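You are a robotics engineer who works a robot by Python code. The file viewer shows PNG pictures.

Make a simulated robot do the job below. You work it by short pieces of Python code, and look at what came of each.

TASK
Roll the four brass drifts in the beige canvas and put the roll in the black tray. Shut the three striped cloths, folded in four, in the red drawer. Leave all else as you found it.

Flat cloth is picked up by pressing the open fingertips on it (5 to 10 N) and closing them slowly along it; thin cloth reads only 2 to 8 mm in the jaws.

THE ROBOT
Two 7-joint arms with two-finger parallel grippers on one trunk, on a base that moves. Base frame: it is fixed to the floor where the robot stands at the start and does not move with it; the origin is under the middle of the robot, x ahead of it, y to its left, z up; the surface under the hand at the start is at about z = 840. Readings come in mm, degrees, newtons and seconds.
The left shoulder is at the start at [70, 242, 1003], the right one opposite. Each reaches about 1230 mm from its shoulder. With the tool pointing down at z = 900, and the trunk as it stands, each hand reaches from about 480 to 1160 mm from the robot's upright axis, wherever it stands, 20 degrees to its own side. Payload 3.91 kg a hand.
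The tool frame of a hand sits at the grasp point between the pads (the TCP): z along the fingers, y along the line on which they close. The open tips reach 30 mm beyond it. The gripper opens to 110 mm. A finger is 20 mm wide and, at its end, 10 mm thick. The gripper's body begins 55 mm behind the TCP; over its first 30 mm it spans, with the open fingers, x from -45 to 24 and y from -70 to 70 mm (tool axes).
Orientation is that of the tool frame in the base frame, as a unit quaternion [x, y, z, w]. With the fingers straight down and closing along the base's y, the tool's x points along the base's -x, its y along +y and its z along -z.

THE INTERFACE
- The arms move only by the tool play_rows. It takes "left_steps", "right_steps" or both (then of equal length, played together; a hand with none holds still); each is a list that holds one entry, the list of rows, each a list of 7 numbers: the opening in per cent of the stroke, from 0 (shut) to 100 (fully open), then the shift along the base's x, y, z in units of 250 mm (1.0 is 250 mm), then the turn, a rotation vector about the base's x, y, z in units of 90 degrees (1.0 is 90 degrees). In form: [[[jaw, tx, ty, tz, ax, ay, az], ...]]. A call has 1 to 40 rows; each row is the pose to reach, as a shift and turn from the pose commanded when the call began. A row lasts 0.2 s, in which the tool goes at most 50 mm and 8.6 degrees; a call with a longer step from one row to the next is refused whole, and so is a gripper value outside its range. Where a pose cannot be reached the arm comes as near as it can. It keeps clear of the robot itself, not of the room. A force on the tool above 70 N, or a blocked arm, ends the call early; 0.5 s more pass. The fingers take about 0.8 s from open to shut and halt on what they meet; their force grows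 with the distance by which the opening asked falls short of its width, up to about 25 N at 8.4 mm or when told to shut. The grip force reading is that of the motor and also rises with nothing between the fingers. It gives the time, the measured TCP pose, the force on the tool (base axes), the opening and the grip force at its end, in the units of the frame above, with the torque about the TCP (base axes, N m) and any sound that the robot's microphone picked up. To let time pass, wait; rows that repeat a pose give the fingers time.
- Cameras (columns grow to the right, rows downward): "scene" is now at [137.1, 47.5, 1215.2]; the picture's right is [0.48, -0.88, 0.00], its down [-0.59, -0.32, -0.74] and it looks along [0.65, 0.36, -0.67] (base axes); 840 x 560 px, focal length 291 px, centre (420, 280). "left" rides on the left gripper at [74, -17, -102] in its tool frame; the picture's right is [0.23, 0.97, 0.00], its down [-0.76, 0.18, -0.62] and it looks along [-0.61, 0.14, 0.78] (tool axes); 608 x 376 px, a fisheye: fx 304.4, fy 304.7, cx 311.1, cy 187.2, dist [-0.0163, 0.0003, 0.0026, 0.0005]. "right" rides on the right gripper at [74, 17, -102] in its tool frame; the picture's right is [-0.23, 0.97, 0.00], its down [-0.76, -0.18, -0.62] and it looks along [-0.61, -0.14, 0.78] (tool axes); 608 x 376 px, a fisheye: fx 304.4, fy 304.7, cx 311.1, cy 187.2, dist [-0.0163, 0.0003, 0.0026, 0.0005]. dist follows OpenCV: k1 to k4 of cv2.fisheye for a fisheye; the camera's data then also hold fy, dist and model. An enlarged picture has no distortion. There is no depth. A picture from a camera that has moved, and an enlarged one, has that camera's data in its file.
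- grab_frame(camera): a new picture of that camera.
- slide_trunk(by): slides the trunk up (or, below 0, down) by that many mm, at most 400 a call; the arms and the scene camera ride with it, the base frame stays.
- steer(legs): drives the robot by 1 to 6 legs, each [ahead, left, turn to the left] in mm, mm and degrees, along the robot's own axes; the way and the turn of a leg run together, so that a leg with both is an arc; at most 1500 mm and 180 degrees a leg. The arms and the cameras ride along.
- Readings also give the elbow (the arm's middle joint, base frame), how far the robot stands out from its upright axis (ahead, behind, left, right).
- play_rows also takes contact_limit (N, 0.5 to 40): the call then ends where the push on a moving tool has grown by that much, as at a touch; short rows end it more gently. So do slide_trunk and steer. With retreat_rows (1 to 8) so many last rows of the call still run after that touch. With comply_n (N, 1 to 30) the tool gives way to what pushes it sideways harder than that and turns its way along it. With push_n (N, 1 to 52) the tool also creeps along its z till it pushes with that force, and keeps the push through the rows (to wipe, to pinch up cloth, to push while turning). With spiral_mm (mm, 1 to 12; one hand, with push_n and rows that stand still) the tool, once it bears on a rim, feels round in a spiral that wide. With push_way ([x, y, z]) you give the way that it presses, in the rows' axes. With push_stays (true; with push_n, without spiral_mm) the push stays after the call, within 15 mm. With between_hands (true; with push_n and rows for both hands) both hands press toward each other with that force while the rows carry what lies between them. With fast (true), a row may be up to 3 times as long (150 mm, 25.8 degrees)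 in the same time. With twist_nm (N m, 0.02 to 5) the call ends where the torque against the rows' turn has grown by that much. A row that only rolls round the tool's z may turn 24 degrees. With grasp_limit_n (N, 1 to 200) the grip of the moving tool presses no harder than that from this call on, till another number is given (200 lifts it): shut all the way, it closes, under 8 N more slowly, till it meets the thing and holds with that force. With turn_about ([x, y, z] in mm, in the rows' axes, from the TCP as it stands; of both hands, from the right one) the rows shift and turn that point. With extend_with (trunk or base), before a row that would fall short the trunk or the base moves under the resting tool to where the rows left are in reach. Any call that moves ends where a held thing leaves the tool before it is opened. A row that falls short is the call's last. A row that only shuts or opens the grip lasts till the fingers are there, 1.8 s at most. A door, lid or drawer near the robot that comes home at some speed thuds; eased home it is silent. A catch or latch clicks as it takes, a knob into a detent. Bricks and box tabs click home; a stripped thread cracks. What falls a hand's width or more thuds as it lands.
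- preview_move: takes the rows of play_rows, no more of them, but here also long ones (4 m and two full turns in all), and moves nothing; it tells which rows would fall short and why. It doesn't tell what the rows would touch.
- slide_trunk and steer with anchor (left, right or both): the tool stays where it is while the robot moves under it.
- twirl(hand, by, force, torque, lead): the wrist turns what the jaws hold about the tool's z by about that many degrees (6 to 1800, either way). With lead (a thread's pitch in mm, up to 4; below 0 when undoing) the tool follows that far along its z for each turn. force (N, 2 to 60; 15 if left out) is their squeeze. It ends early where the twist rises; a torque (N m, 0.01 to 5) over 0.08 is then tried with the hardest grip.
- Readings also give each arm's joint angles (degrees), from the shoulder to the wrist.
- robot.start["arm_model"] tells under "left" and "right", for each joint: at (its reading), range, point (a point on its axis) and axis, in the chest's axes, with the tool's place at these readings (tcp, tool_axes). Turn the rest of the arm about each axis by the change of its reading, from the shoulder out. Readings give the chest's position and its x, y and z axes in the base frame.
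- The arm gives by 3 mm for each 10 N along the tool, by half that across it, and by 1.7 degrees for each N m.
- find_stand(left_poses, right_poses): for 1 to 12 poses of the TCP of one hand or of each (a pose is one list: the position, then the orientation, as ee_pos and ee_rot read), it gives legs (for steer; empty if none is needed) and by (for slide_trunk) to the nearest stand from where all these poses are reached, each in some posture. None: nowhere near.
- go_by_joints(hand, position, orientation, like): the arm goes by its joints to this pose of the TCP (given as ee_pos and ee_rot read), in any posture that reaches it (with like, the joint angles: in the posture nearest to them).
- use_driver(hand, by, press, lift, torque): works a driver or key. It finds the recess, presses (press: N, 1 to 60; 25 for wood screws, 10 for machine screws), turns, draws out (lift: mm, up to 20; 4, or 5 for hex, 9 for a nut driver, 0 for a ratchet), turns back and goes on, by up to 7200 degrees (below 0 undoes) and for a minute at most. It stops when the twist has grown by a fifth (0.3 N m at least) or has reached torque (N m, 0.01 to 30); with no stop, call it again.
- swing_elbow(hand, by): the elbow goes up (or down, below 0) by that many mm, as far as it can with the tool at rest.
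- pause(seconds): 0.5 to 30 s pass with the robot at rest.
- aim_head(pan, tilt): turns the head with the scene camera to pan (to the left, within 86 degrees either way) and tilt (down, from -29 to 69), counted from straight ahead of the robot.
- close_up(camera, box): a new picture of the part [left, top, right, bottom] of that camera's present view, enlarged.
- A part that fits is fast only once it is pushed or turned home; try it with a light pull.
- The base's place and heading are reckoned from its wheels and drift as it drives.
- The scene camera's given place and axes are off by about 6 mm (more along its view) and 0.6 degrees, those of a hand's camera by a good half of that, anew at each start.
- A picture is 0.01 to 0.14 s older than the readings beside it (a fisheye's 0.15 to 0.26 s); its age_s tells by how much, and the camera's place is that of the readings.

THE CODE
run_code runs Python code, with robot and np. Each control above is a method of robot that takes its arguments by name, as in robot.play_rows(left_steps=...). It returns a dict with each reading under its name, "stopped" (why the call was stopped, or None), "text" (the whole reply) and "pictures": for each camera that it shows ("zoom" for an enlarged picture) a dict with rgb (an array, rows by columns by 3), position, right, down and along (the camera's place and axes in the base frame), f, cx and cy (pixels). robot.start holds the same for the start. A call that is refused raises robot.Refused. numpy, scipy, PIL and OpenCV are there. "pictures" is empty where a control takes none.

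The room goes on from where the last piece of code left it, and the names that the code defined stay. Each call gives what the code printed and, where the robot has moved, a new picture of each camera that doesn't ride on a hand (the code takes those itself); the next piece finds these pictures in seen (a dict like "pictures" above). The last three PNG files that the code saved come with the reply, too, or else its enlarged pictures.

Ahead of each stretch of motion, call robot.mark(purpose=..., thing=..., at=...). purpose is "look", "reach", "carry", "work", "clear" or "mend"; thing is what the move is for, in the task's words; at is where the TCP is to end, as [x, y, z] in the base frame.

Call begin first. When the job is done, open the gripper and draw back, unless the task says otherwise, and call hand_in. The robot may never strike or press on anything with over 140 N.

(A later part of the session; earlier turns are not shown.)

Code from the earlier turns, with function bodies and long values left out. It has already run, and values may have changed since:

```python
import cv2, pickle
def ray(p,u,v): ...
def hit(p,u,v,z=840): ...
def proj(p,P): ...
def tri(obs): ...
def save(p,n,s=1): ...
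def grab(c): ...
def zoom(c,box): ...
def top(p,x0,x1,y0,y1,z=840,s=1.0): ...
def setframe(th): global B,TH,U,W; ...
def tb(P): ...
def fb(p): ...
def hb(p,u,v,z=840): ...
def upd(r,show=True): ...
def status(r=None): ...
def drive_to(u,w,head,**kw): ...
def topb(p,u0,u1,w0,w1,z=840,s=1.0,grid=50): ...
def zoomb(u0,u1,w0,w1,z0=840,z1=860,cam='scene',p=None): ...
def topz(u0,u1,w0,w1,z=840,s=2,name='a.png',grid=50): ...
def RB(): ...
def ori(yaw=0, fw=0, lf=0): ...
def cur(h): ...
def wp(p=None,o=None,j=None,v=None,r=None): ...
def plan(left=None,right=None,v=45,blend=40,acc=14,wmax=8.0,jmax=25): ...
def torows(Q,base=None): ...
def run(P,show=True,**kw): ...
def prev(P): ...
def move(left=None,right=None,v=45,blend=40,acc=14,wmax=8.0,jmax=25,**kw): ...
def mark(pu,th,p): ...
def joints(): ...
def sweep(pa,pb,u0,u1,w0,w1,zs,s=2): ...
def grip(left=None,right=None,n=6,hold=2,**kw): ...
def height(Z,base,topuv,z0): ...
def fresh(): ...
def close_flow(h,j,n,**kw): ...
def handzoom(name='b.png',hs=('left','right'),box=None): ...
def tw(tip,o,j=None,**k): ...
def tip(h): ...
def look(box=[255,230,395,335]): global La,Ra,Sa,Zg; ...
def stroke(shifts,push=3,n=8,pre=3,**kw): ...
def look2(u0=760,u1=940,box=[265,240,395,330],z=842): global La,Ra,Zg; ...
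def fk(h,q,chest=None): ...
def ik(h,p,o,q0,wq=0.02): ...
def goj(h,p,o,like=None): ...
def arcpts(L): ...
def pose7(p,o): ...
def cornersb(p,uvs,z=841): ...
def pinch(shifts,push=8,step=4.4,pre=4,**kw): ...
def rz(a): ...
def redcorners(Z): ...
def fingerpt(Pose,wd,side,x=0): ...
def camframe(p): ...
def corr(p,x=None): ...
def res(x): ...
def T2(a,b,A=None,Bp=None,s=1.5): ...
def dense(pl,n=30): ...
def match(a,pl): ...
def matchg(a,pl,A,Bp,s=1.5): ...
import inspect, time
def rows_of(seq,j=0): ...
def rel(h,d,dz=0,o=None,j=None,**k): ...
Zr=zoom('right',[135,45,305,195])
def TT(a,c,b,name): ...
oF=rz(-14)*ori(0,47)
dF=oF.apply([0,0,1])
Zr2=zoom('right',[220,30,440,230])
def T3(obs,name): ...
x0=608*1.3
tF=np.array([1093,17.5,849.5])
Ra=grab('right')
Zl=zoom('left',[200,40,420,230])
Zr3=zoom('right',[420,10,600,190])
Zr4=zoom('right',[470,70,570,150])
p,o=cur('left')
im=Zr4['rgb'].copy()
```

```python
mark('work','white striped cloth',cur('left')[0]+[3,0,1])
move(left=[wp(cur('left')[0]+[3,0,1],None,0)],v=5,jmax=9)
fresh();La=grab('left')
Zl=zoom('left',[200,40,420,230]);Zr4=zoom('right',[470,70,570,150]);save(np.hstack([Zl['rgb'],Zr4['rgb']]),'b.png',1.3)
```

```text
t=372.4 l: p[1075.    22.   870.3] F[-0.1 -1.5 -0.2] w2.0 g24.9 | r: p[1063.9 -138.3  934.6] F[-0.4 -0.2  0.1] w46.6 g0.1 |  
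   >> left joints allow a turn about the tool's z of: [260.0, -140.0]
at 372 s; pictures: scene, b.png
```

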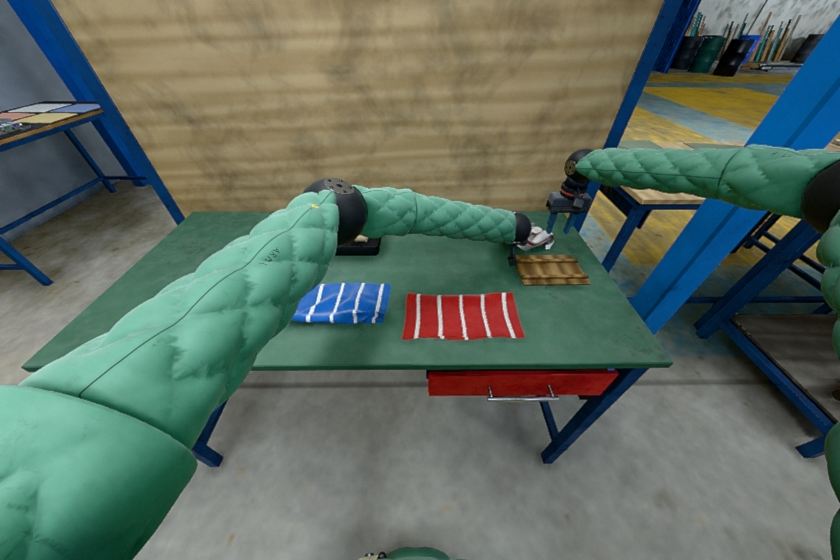

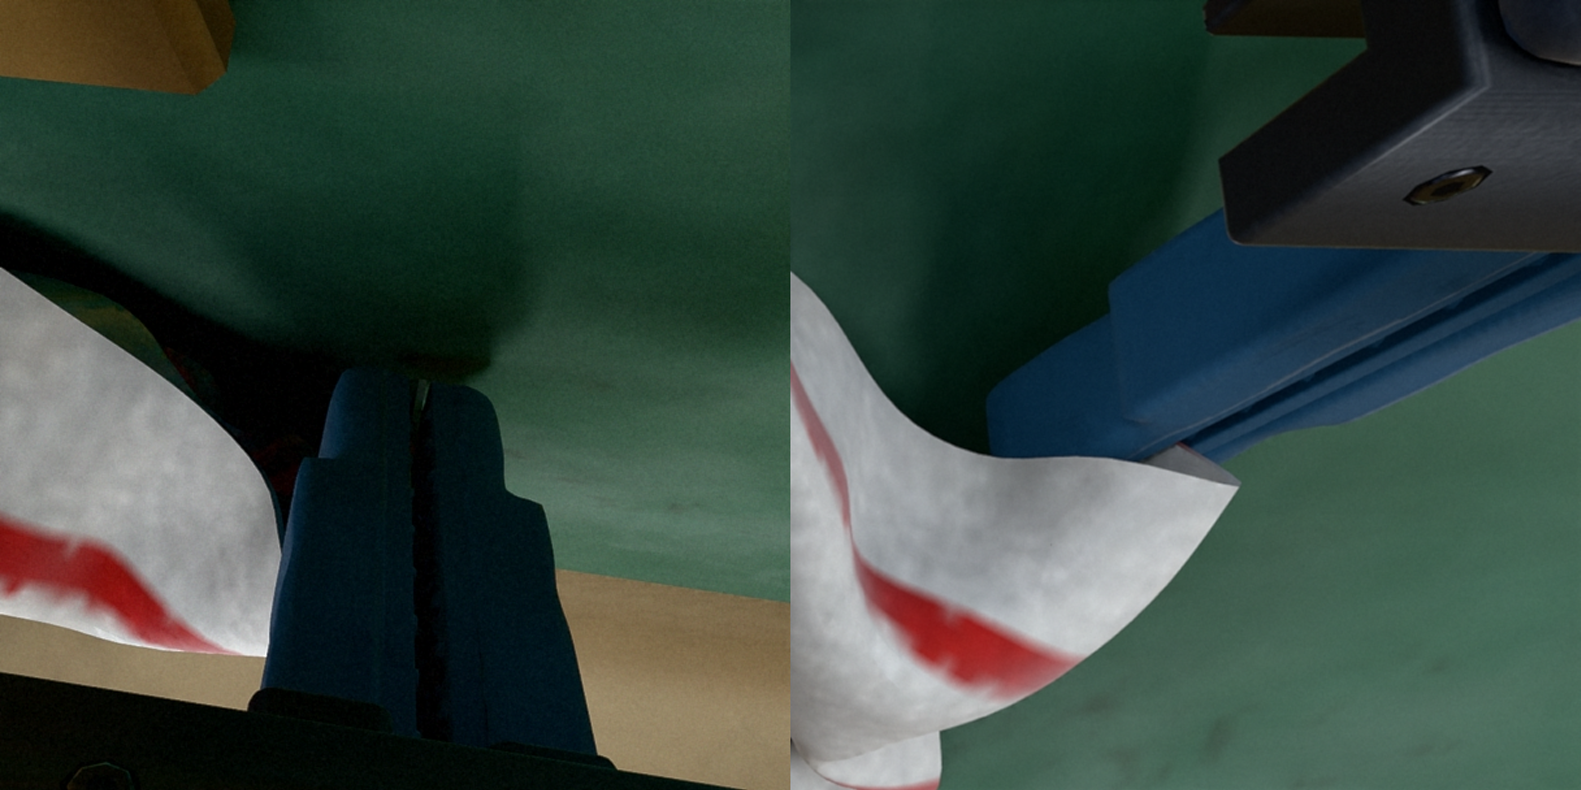

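```python
oH=ori(-90,35,8)
mark('work','white striped cloth',np.array([1070,140,905])-oH.apply([0,0,30]))
P=plan(left=[tw([1088,45,880],rz(-14)*ori(-20,45)),tw([1070,140,905],oH)],v=22,blend=20);prev(P);run(P)
time.sleep(0.6);Ra=grab('right');La=grab('left')
save(np.hstack([La['rgb'],Ra['rgb']]),'a.png',1.4)
Zr2=zoom('right',[260,20,500,230]);save(Zr2,'b.png',1.3)
Zw3=zoomb(1020,1230,-160,150,840,900);save(Zw3,'c.png')
```

```text
14 rows: every row is in reach
t=375.5 l: p[1052.4  136.5  930.1] F[-0.  -1.3  0.5] w2.0 g25.2 | r: p[1063.9 -138.4  934.5] F[-0.4 -0.   0.4] w46.6 g0.0 |  
   >> left joints allow a turn about the tool's z of: [160.0, -230.0]
at 376 s; pictures: scene, a.png, b.png, c.png
```

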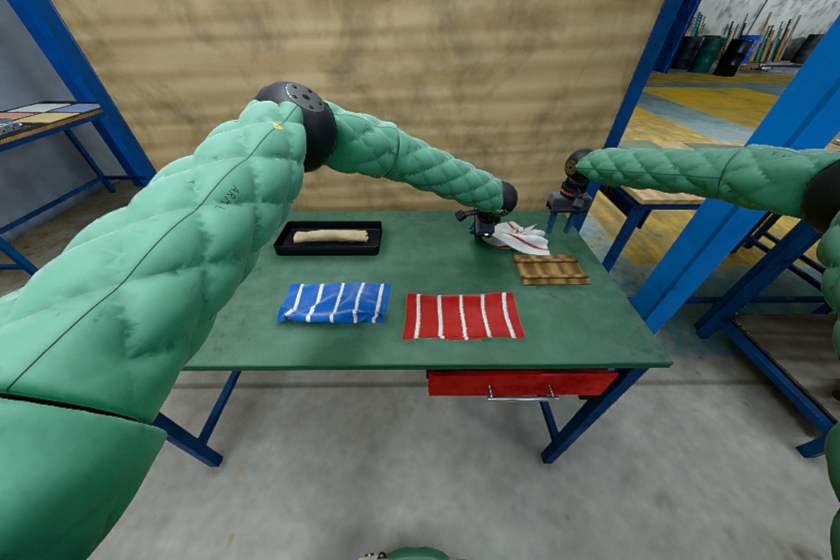

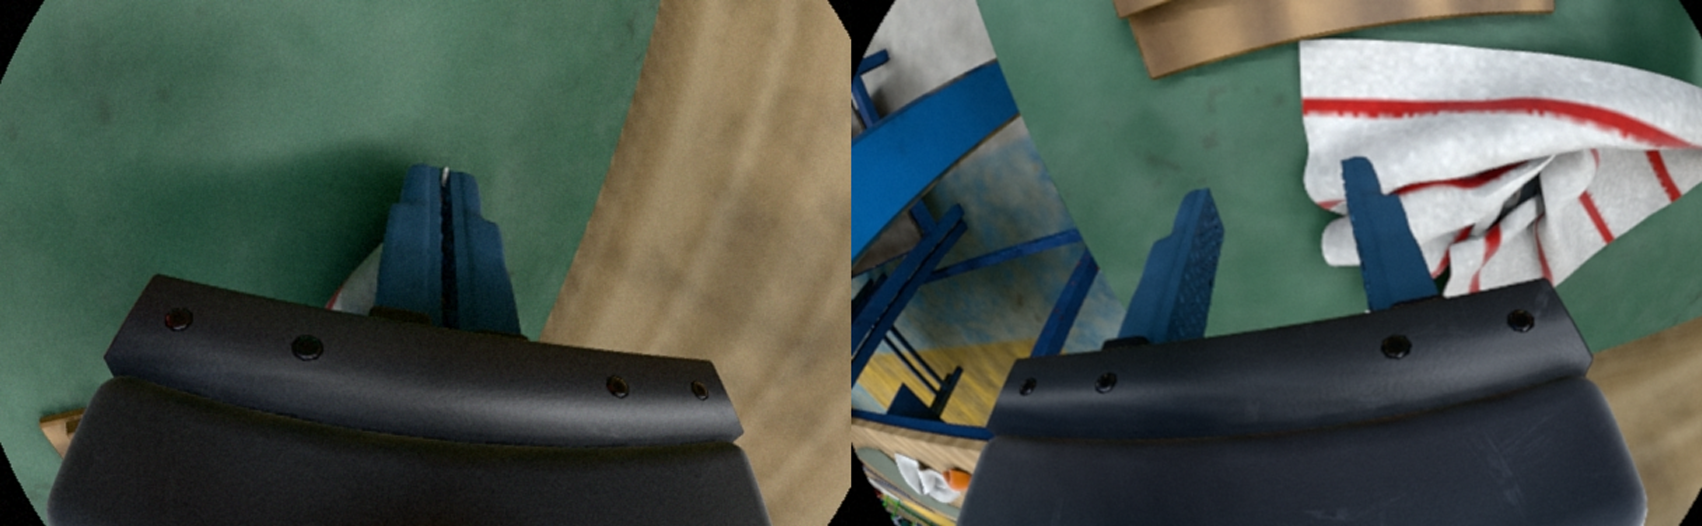

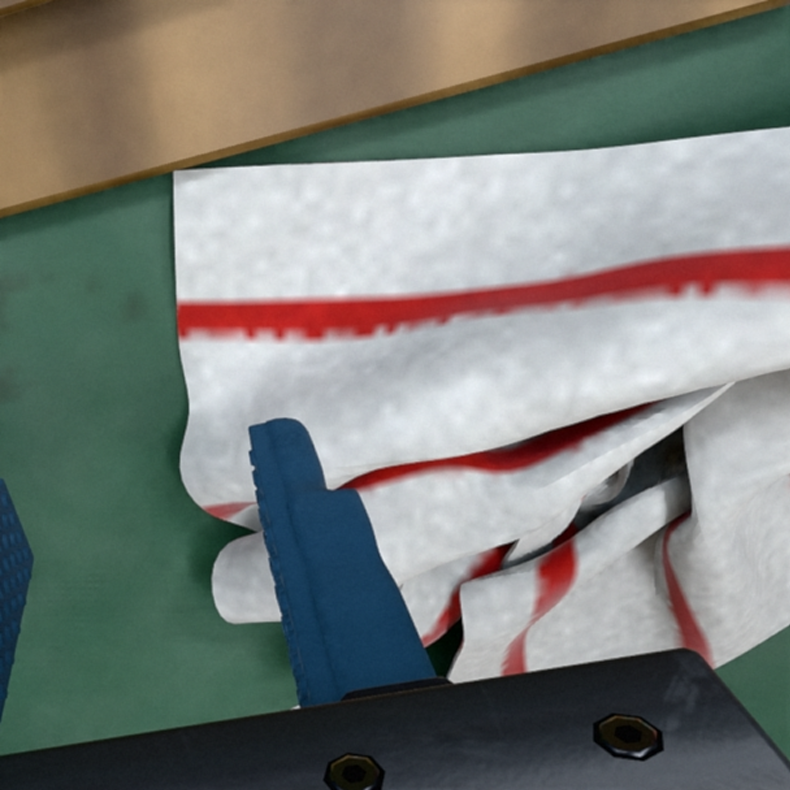

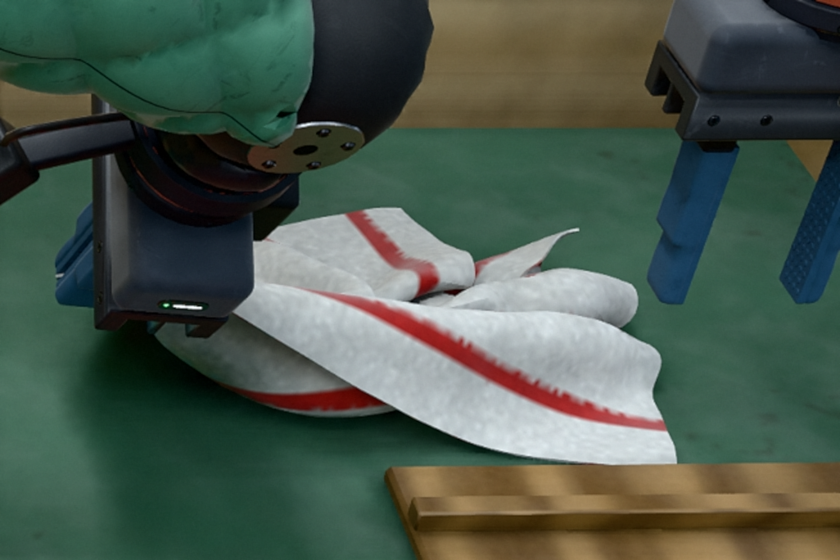

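```python
save(topb(Ra,990,1130,-160,0,841.5,6,10),'a.png')
c3=corr(Zw3)
T3([(Zr2,174/1.3,171/1.3),(c3,676,463)],'E')
T3([(Zr2,178/1.3,318/1.3),(c3,665,426)],'stripe')
T3([(Zr2,188/1.3,410/1.3),(c3,654,388)],'side')
T3([(Zr2,181/1.3,470/1.3),(c3,661,358)],'side2')
```

```text
E [1020.6 -120.9  843.7] [1.8 1.8]
stripe [1052.4 -127.4  840. ] [0.9 0.9]
side [1075.3 -129.4  843.9] [1.2 1.2]
side2 [1088.  -134.4  851.3] [0.9 0.9]
at 376 s; pictures: a.png
```

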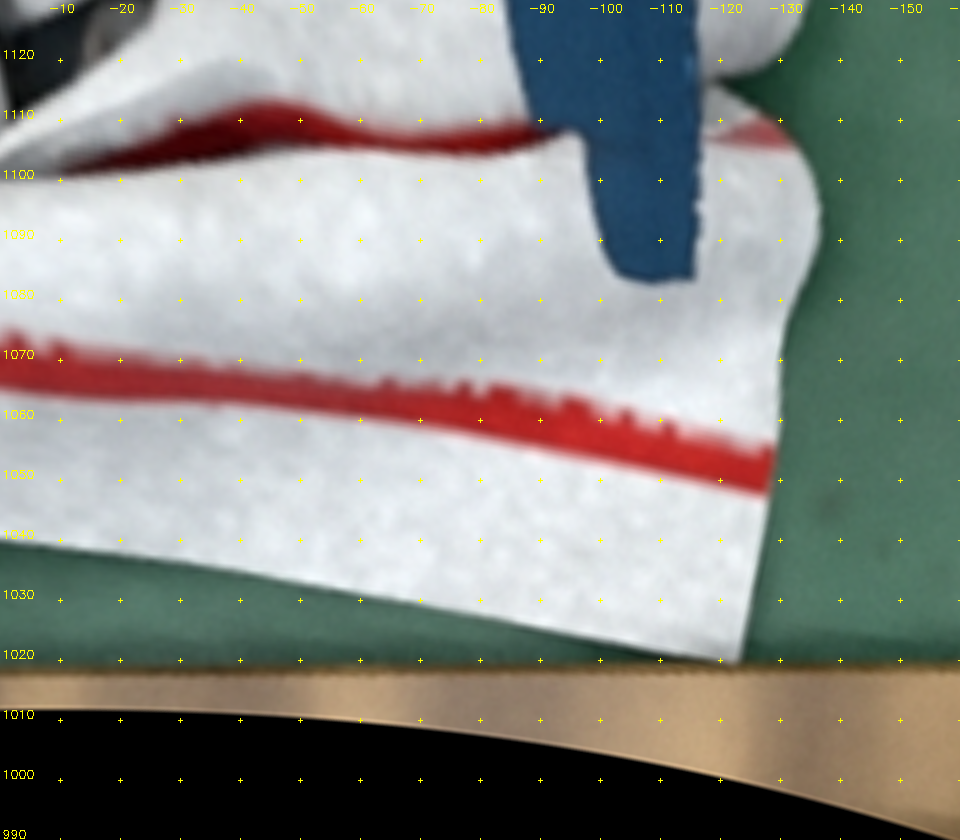

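```python
mark('reach','white striped cloth',[1050.5,-104,872])
move(right=[wp([1053,-110,925],ori(62),32),wp([1050.5,-104,900],ori(80),32,v=25),wp([1050.5,-104,874],ori(80),32,v=12)],blend=12)
mark('work','white striped cloth',[1050.5,-104,871])
pinch({'right':[0,0,0]},push=8)
fresh();Ra=grab('right');Zr2=zoom('right',[200,30,440,220]);save(Zr2,'a.png')
Zw3=zoomb(1000,1230,-160,150,840,900);save(Zw3,'c.png')
```

```text
t=379.3 l: p[1052.8  136.6  929.9] F[-0.2 -1.   0.6] w2.0 g25.3 | r: p[1050.4 -103.1  873.9] F[-0.5  0.1  0.2] w29.5 g0.0 |  
   >> right joints allow a turn about the tool's z of: [230.0, -110.0]
t=383.1 l: p[1052.8  136.6  929.8] F[-0.2 -0.9  0.2] w2.0 g25.0 | r: p[1050.3 -103.   872. ] F[-1.6  0.5  9. ] w2.5 g20.6 |  
   >> right joints allow a turn about the tool's z of: [230.0, -110.0]
at 383 s; pictures: scene, a.png, c.png
```

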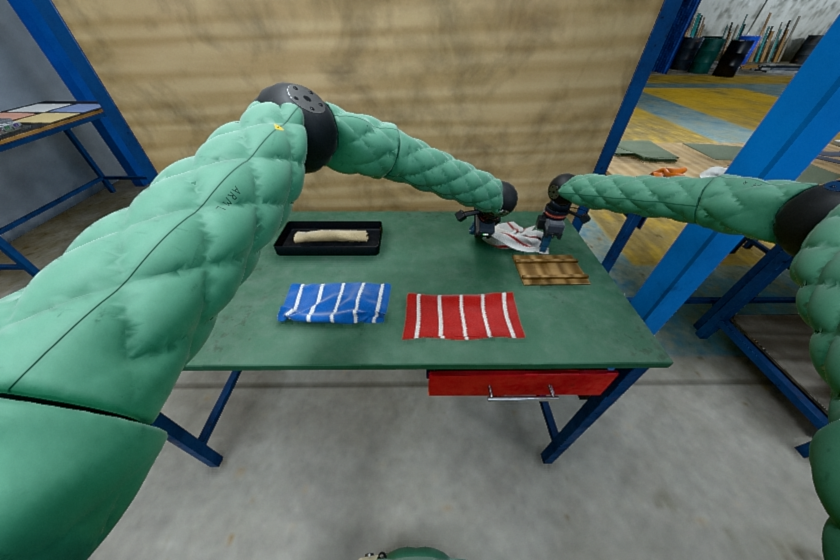

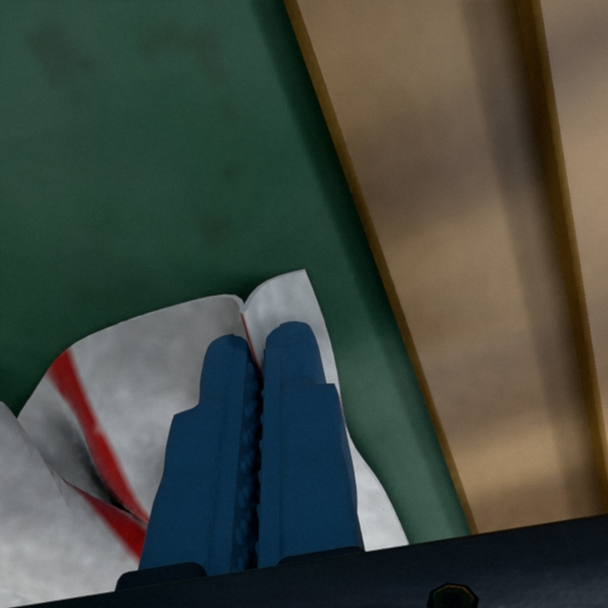

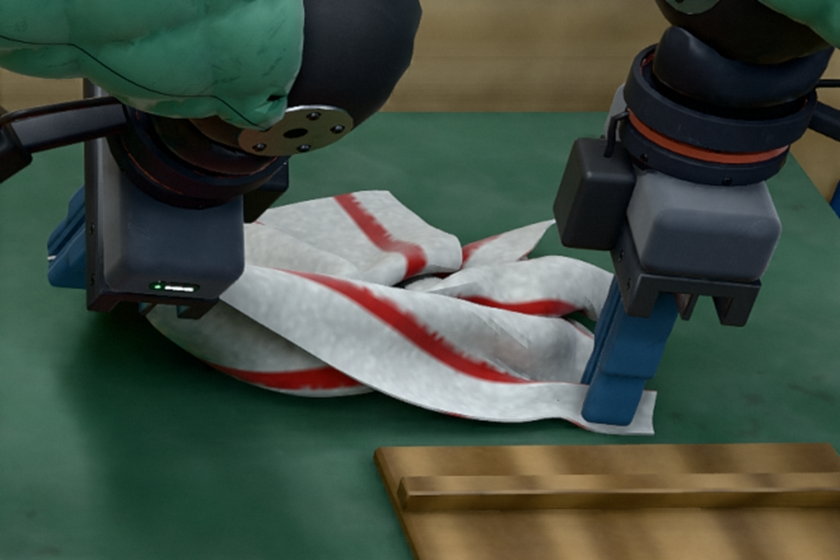

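```python
oL=ori(-90,18,14);oR=ori(90,14)
Lw=[tw([1075,165,960],ori(-90,30,10)),tw([1110,270,1120],oL),tw([1140,345,1165],oL)]
Rw=[tw([1065,-90,935],ori(84,4)),tw([1108,12,1118],oR),tw([1140,85,1163],oR)]
P=plan(Lw,Rw,v=32,blend=40);prev(P)
mark('work','white striped cloth',[1133,85,1192])
run(P)
time.sleep(1.0);Ra=grab('right');La=grab('left');Zs=zoomb(1100,1180,20,400,840,1180)
save(np.hstack([La['rgb'],Ra['rgb']]),'a.png',1.4);save(Zs,'b.png')
```

```text
15 rows: every row is in reach
t=386.6 l: p[1131.1  337.1 1193.6] F[-0.2 -0.2  0.4] w2.0 g25.2 | r: p[1132.4   83.9 1188.7] F[-0.6 -0.1  0.2] w2.5 g20.3 |  
   >> left joints allow a turn about the tool's z of: [120.0, -220.0] / right joints allow a turn about the tool's z of: [230.0, -110.0]
at 388 s; pictures: scene, a.png, b.png
```

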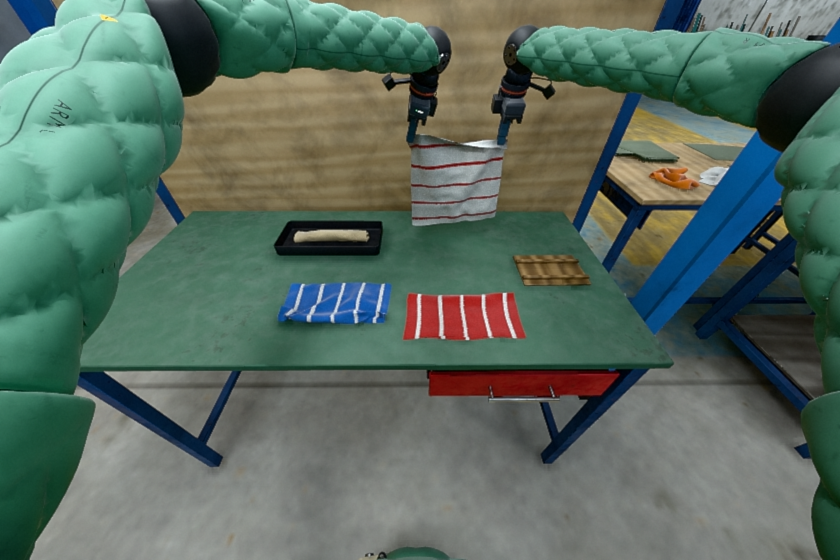

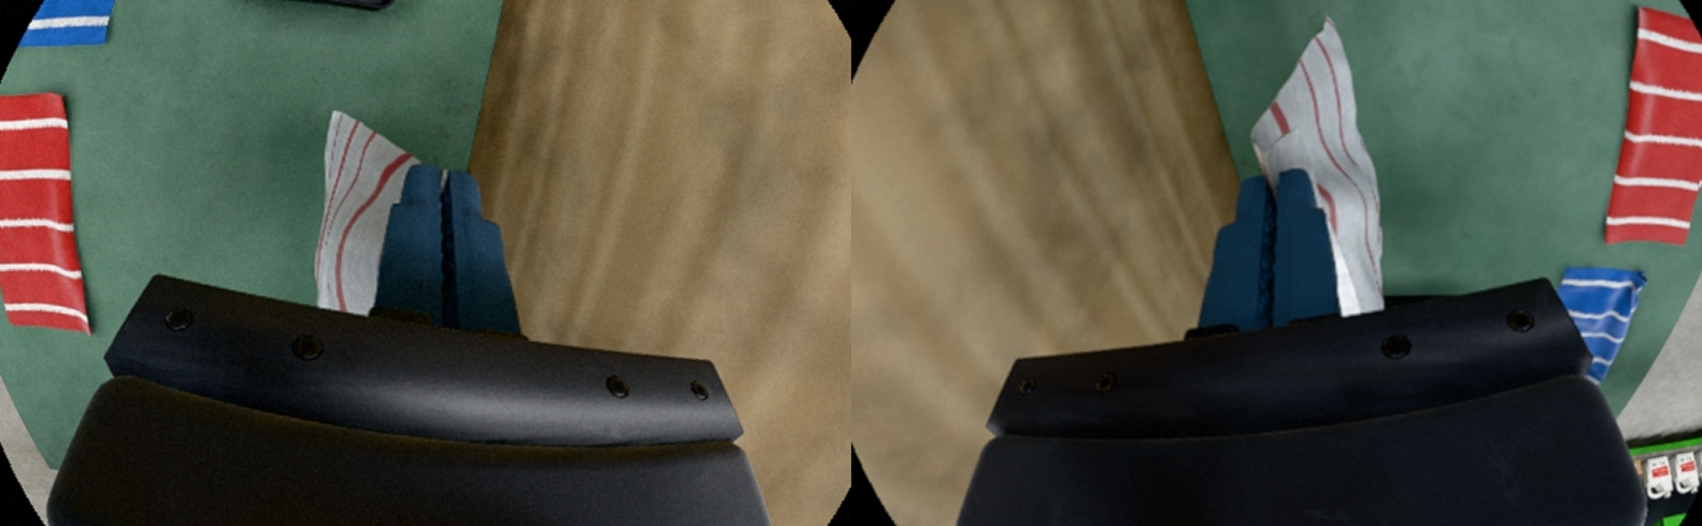

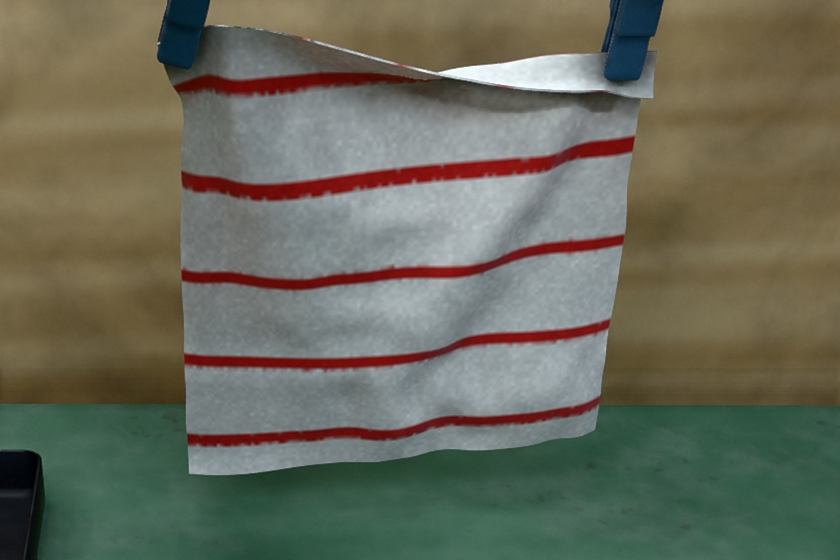

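```python
Lw=[tw([1195,345,1132],oL,r=15),tw([1105,345,1040],ori(-90,25,14)),tw([1005,345,945],ori(-90,35,14)),tw([925,345,880],ori(-90,42,14),v=20),tw([878,345,851],ori(-90,45,14),v=16)]
Rw=[tw([1195,82,1104],oR),tw([1112,82,1020],ori(90,14)),tw([1018,82,932],ori(90,10)),tw([948,82,873],ori(90,4)),tw([905,82,849],ori(90,0))]
P=plan(Lw,Rw,v=27,blend=35);prev(P)
p=np.array([878,345,851])-ori(-90,45,14).apply([0,0,30]);print([np.round(p+ori(-90,45,14).apply([x,y,-55])) for x in(-45,24) for y in(-70,70)])
```

```text
24 rows: every row is in reach
[array([773., 289., 850.]), array([872., 276., 948.]), array([767., 356., 865.]), array([866., 343., 963.])]
at 390 s; pictures: scene
```

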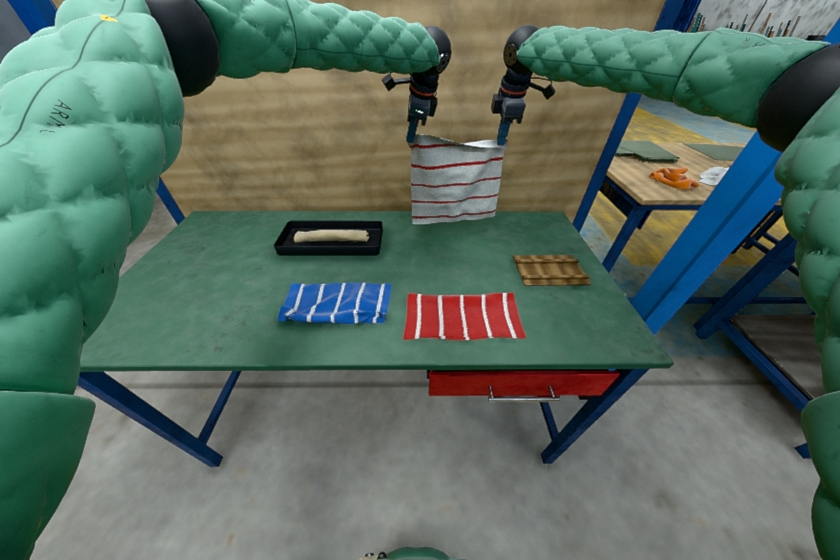

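```python
Lw=[tw([1195,345,1132],oL,r=15),tw([1105,345,1040],ori(-90,24,14)),tw([1005,345,945],ori(-90,30,13)),tw([925,345,882],ori(-90,36,11),v=20),tw([880,345,854],ori(-90,38,10),v=16)]
P=plan(Lw,Rw,v=27,blend=35);prev(P)
p=np.array([880,345,854])-ori(-90,38,10).apply([0,0,30]);print([np.round(p+ori(-90,38,10).apply([x,y,-55])) for x in(-45,24) for y in(-70,70)])
mark('carry','white striped cloth',[905,82,879])
run(P)
time.sleep(0.6);Ra=grab('right');La=grab('left');Zs=zoomb(840,1200,20,400,840,880)
save(np.hstack([La['rgb'],Ra['rgb']]),'a.png',1.4);save(Zs,'b.png')
```

```text
23 rows: every row is in reach
[array([775., 291., 870.]), array([886., 283., 955.]), array([771., 359., 881.]), array([882., 351., 967.])]
t=394.8 l: p[861.1 340.7 877.2] F[ 0.1 -1.3  0.2] w2.0 g25.5 | r: p[905.2  82.2 879.2] F[-0.3  0.3  0.4] w2.5 g20.0 |  
   >> left joints allow a turn about the tool's z of: [200.0, -240.0] / right joints allow a turn about the tool's z of: [210.0, -130.0]
at 395 s; pictures: scene, a.png, b.png
```

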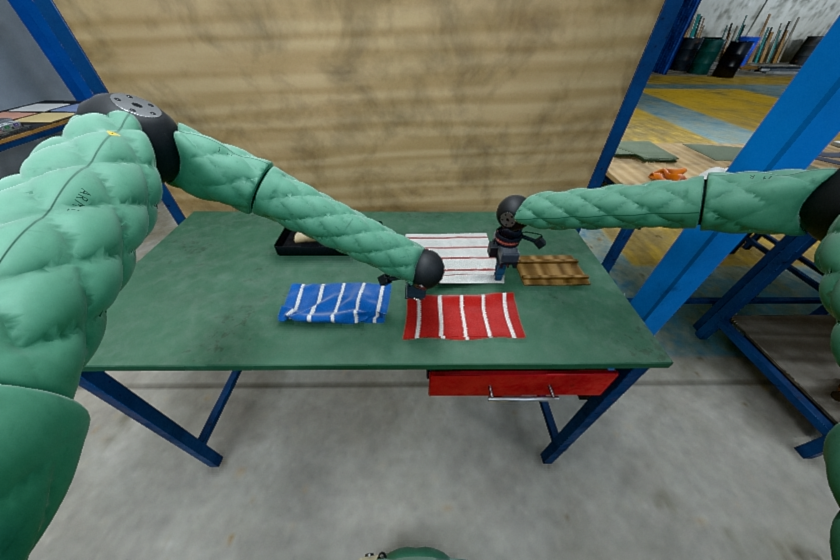

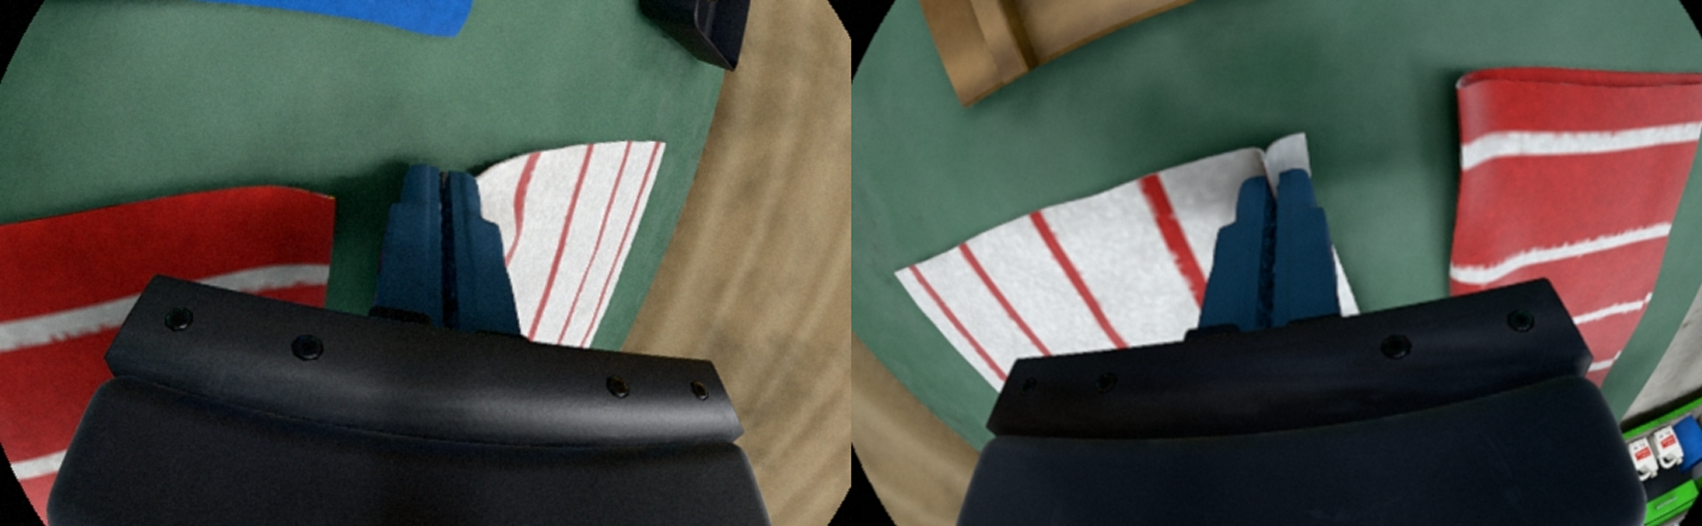

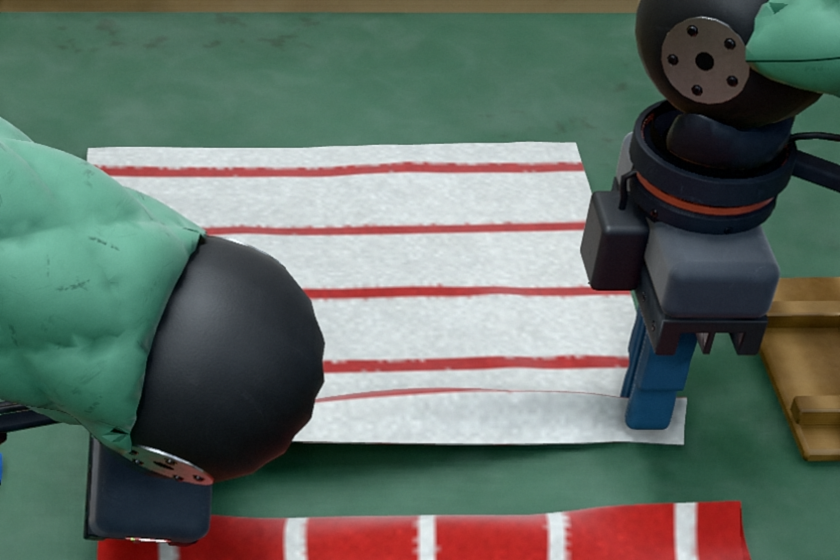

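```python
c=corr(Zs)
for q in [(88,149),(576,143),(310,294),(620,290),(685,443)]: print(hb(c,*q,842))
mark('clear','white striped cloth',[890,82,876])
move(left=[rel('left',3,2,j=18,r=0)],right=[wp([890,82,876],None,32,r=0)],v=6,jmax=8)
um=hb(c,460,292,842)[0];print(um)
mark('reach','white striped cloth',[um,85,905])
P=plan(left=[rel('left',50,j=20,v=25),wp([930,335,950],ori(-90,15,4),34),wp([um,330,908],ori(-90),38)],
       right=[wp([890,82,925],None,34),wp([950,84,945],None,38),wp([um,85,908],None,38)],v=38,blend=35)
prev(P);run(P)
time.sleep(0.6);Ra=grab('right');La=grab('left');Zs=zoomb(840,1200,20,400,840,880)
save(Zs,'b.png')
save(np.hstack([topb(La,840,1200,200,400,841.5,2,50),topb(Ra,840,1200,20,220,841.5,2,50),topb(corr(Zs),840,1200,20,400,841.5,2,50)]),'c.png')
```

```text
[1154.1  363.   842. ]
[1157.    67.4  842. ]
[1012.   240.1  842. ]
[1013.2   70.4  842. ]
[891.   63.5 842. ]
t=396.6 l: p[859.2 341.2 881. ] F[ 0.2 -1.1 -0.1] w17.6 g0.0 | r: p[889.7  82.4 876.6] F[-0.4 -0.   0.4] w30.9 g0.0 |  
   >> left joints allow a turn about the tool's z of: [200.0, -240.0] / right joints allow a turn about the tool's z of: [210.0, -130.0]
1012.6569037455841
10 rows: every row is in reach
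t=399.1 l: p[1012.7  330.3  908.1] F[-0.2 -0.3  0.1] w36.5 g0.0 | r: p[1012.5   85.3  907.5] F[-0.3  0.1  0.1] w37.0 g0.0 |  
   >> left joints allow a turn about the tool's z of: [130.0, -210.0] / right joints allow a turn about the tool's z of: [230.0, -120.0]
at 399 s; pictures: scene, b.png, c.png
```

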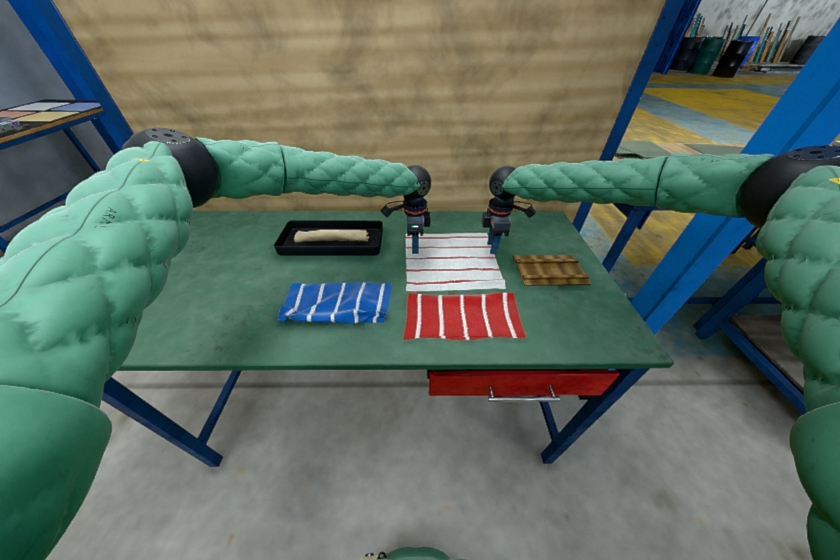

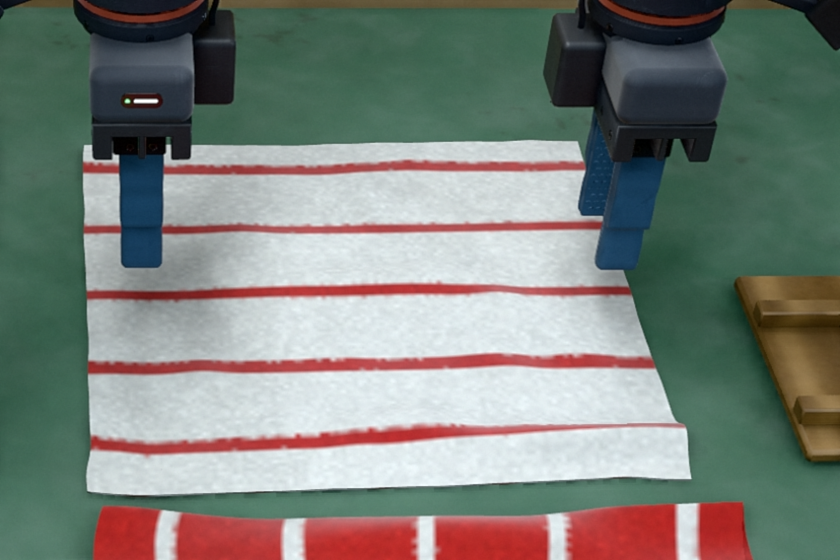

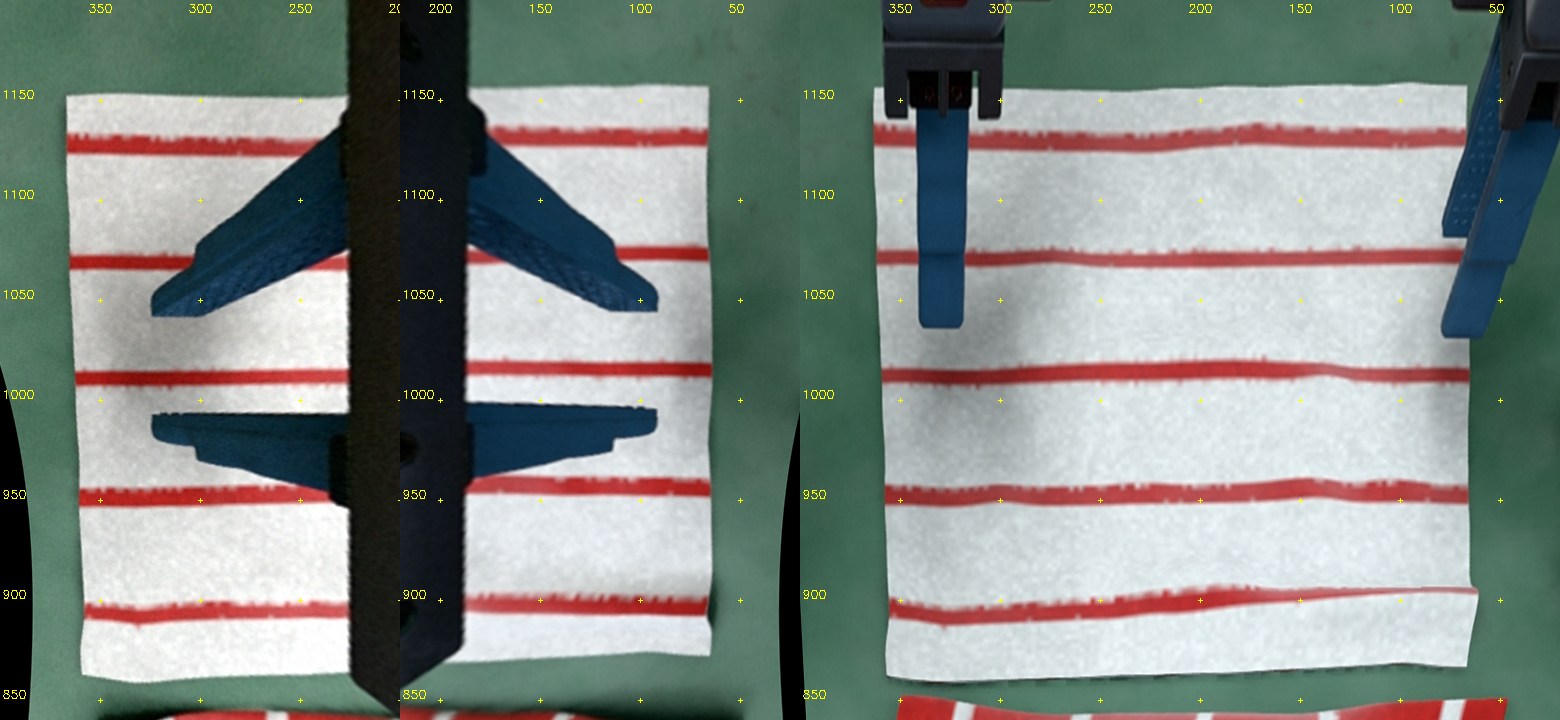

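```python
mark('reach','white striped cloth',[1007.5,88,872])
move(left=[wp([1006,338,874],ori(-90),37)],right=[wp([1007.5,88,874],ori(90),37)],v=14)
mark('work','white striped cloth',[1007.5,88,871])
pinch({'left':[0,0,0],'right':[0,0,0]},push=8)
fresh();handzoom('a.png')
```

```text
t=400.3 l: p[1005.6  337.4  873.9] F[-0.4  0.   0. ] w36.5 g0.2 | r: p[1007.4   87.6  874.3] F[-0.8 -0.1  0.1] w37.0 g0.1 |  
   >> left joints allow a turn about the tool's z of: [130.0, -210.0] / right joints allow a turn about the tool's z of: [230.0, -120.0]
t=403.0 l: p[1006.7  337.4  870.6] F[-0.4  0.4  7.9] w2.5 g21.6 | r: p[1008.3   88.2  871.9] F[ 1.1 -0.5  7.7] w2.5 g19.8 |  
   >> left joints allow a turn about the tool's z of: [130.0, -210.0] / right joints allow a turn about the tool's z of: [230.0, -120.0]
at 403 s; pictures: scene, a.png
```

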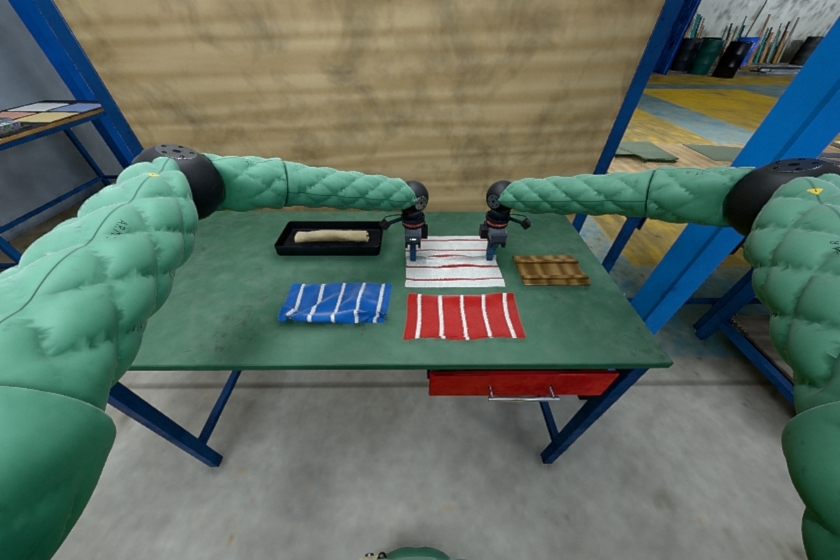

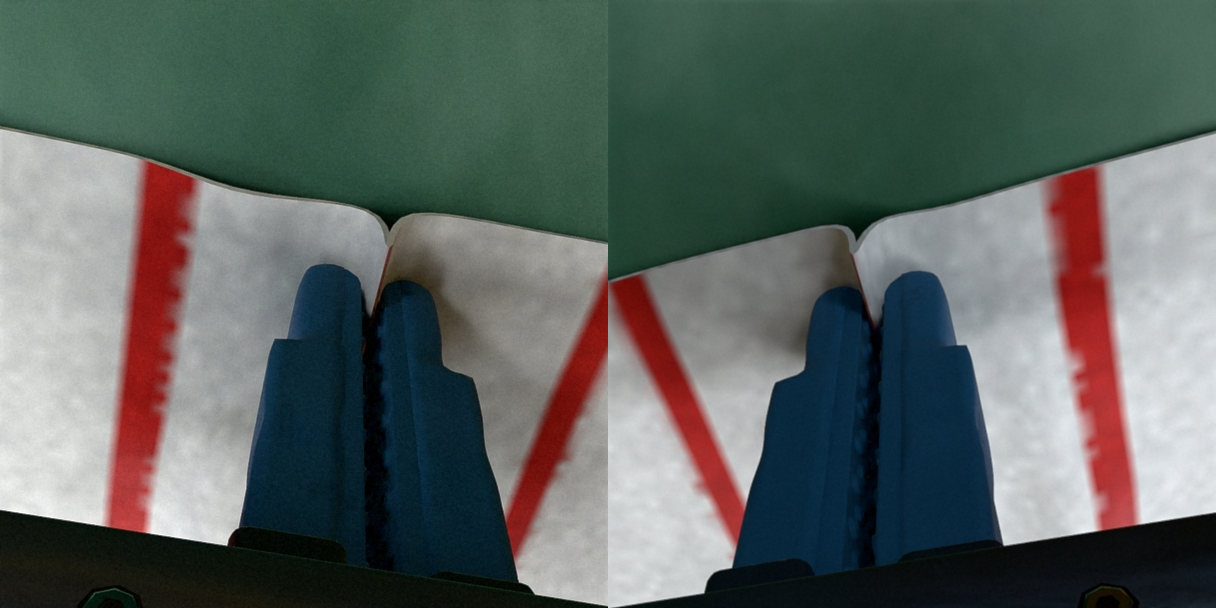

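```python
mark('work','white striped cloth',[1025,88,1028])
move(left=[tw([1008,337.5,930],ori(-90)),tw([1025,337.5,998],ori(-90))],
     right=[tw([1009,88,930],ori(90)),tw([1025,88,999],ori(90))],v=26,blend=35)
time.sleep(0.8);Ra=grab('right');La=grab('left');Zs=zoomb(990,1060,30,400,840,1020)
save(np.hstack([La['rgb'],Ra['rgb']]),'a.png',1.4);save(Zs,'b.png')
```

```text
t=405.3 l: p[1024.7  337.3 1023.9] F[ 0.1 -0.3 -0.5] w2.5 g21.6 | r: p[1025.2   87.6 1025.2] F[-0.4 -0.1 -0.1] w2.4 g20.2 |  
   >> left joints allow a turn about the tool's z of: [130.0, -220.0] / right joints allow a turn about the tool's z of: [230.0, -120.0]
at 406 s; pictures: scene, a.png, b.png
```

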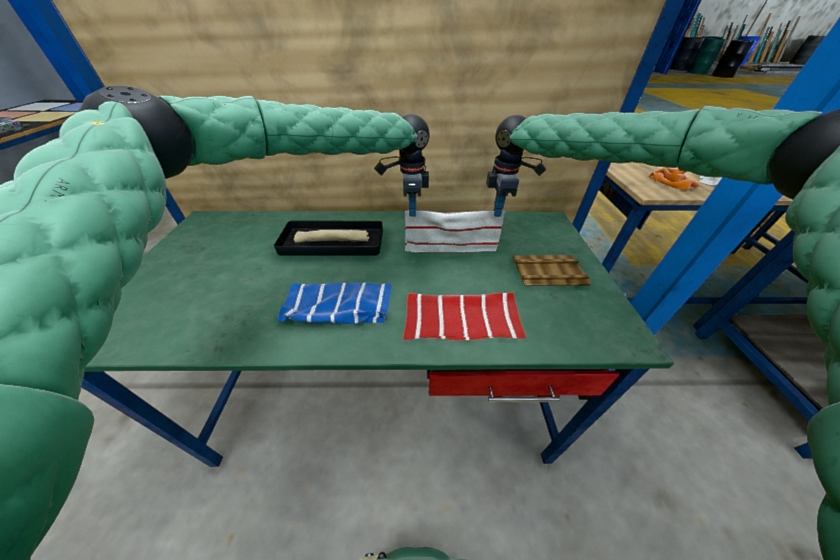

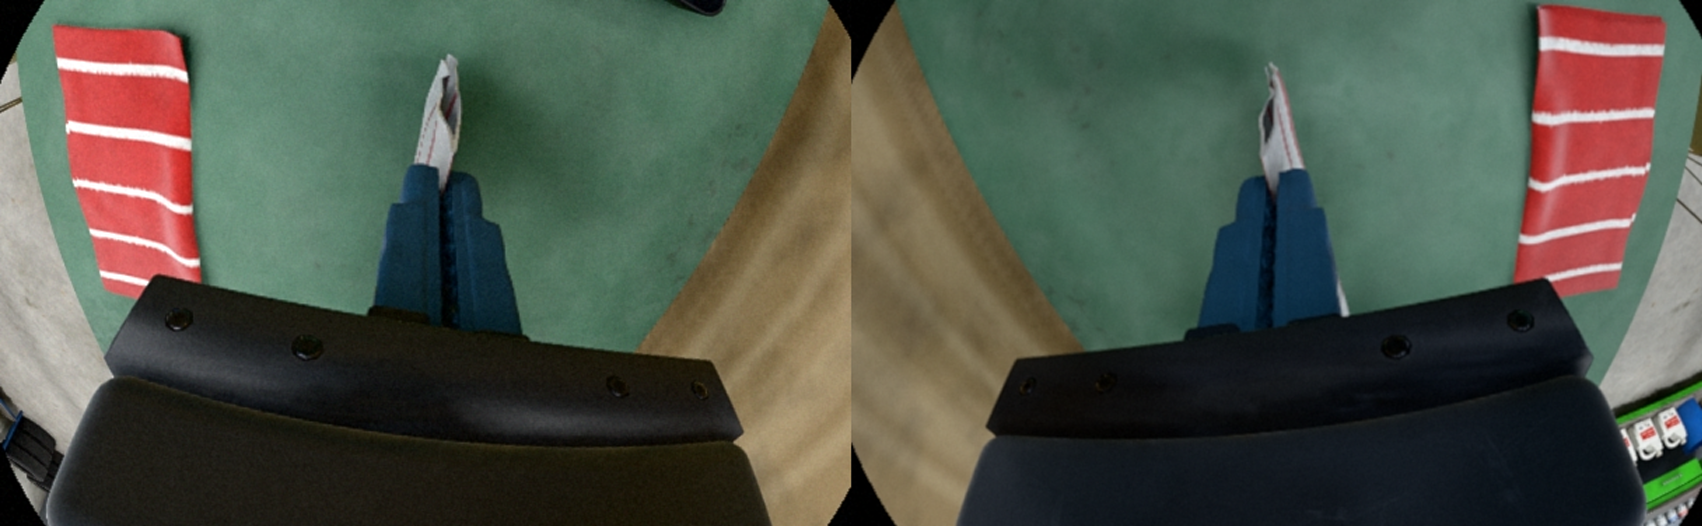

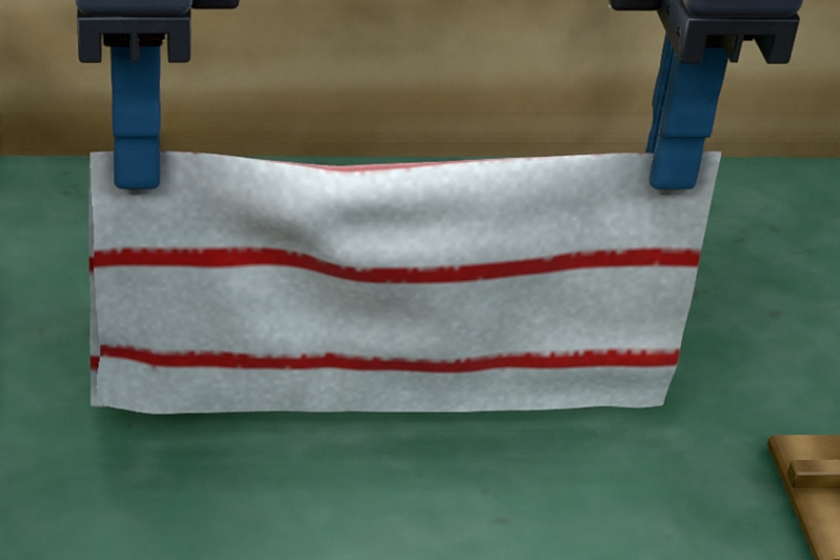

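```python
u0=1025
pth=[(u0-3,970,0),(u0-45,923,10),(u0-95,878,26),(u0-138,853,40)]
Lw=[tw([u,338.5,z],ori(-90,t)) for u,z,t in pth];Rw=[tw([u,86.5,z],ori(90,t)) for u,z,t in pth]
P=plan(Lw,Rw,v=17,blend=20);prev(P)
mark('carry','white striped cloth',[868,86,876])
run(P)
time.sleep(0.5);Ra=grab('right');La=grab('left');Zs=zoomb(840,1060,30,400,840,880)
save(np.hstack([La['rgb'],Ra['rgb']]),'a.png',1.4);save(Zs,'b.png')
Zd=zoomb(570,630,-170,310,670,830);save(Zd,'c.png')
```

```text
15 rows: every row is in reach
t=409.6 l: p[867.3 338.7 876.8] F[-0.  -1.5 -0.3] w2.5 g21.7 | r: p[867.2  86.9 876.1] F[-0.2 -0.   0.3] w2.4 g19.3 |  
   >> left joints allow a turn about the tool's z of: [210.0, -240.0] / right joints allow a turn about the tool's z of: [270.0, -190.0]
at 410 s; pictures: scene, a.png, b.png, c.png
```

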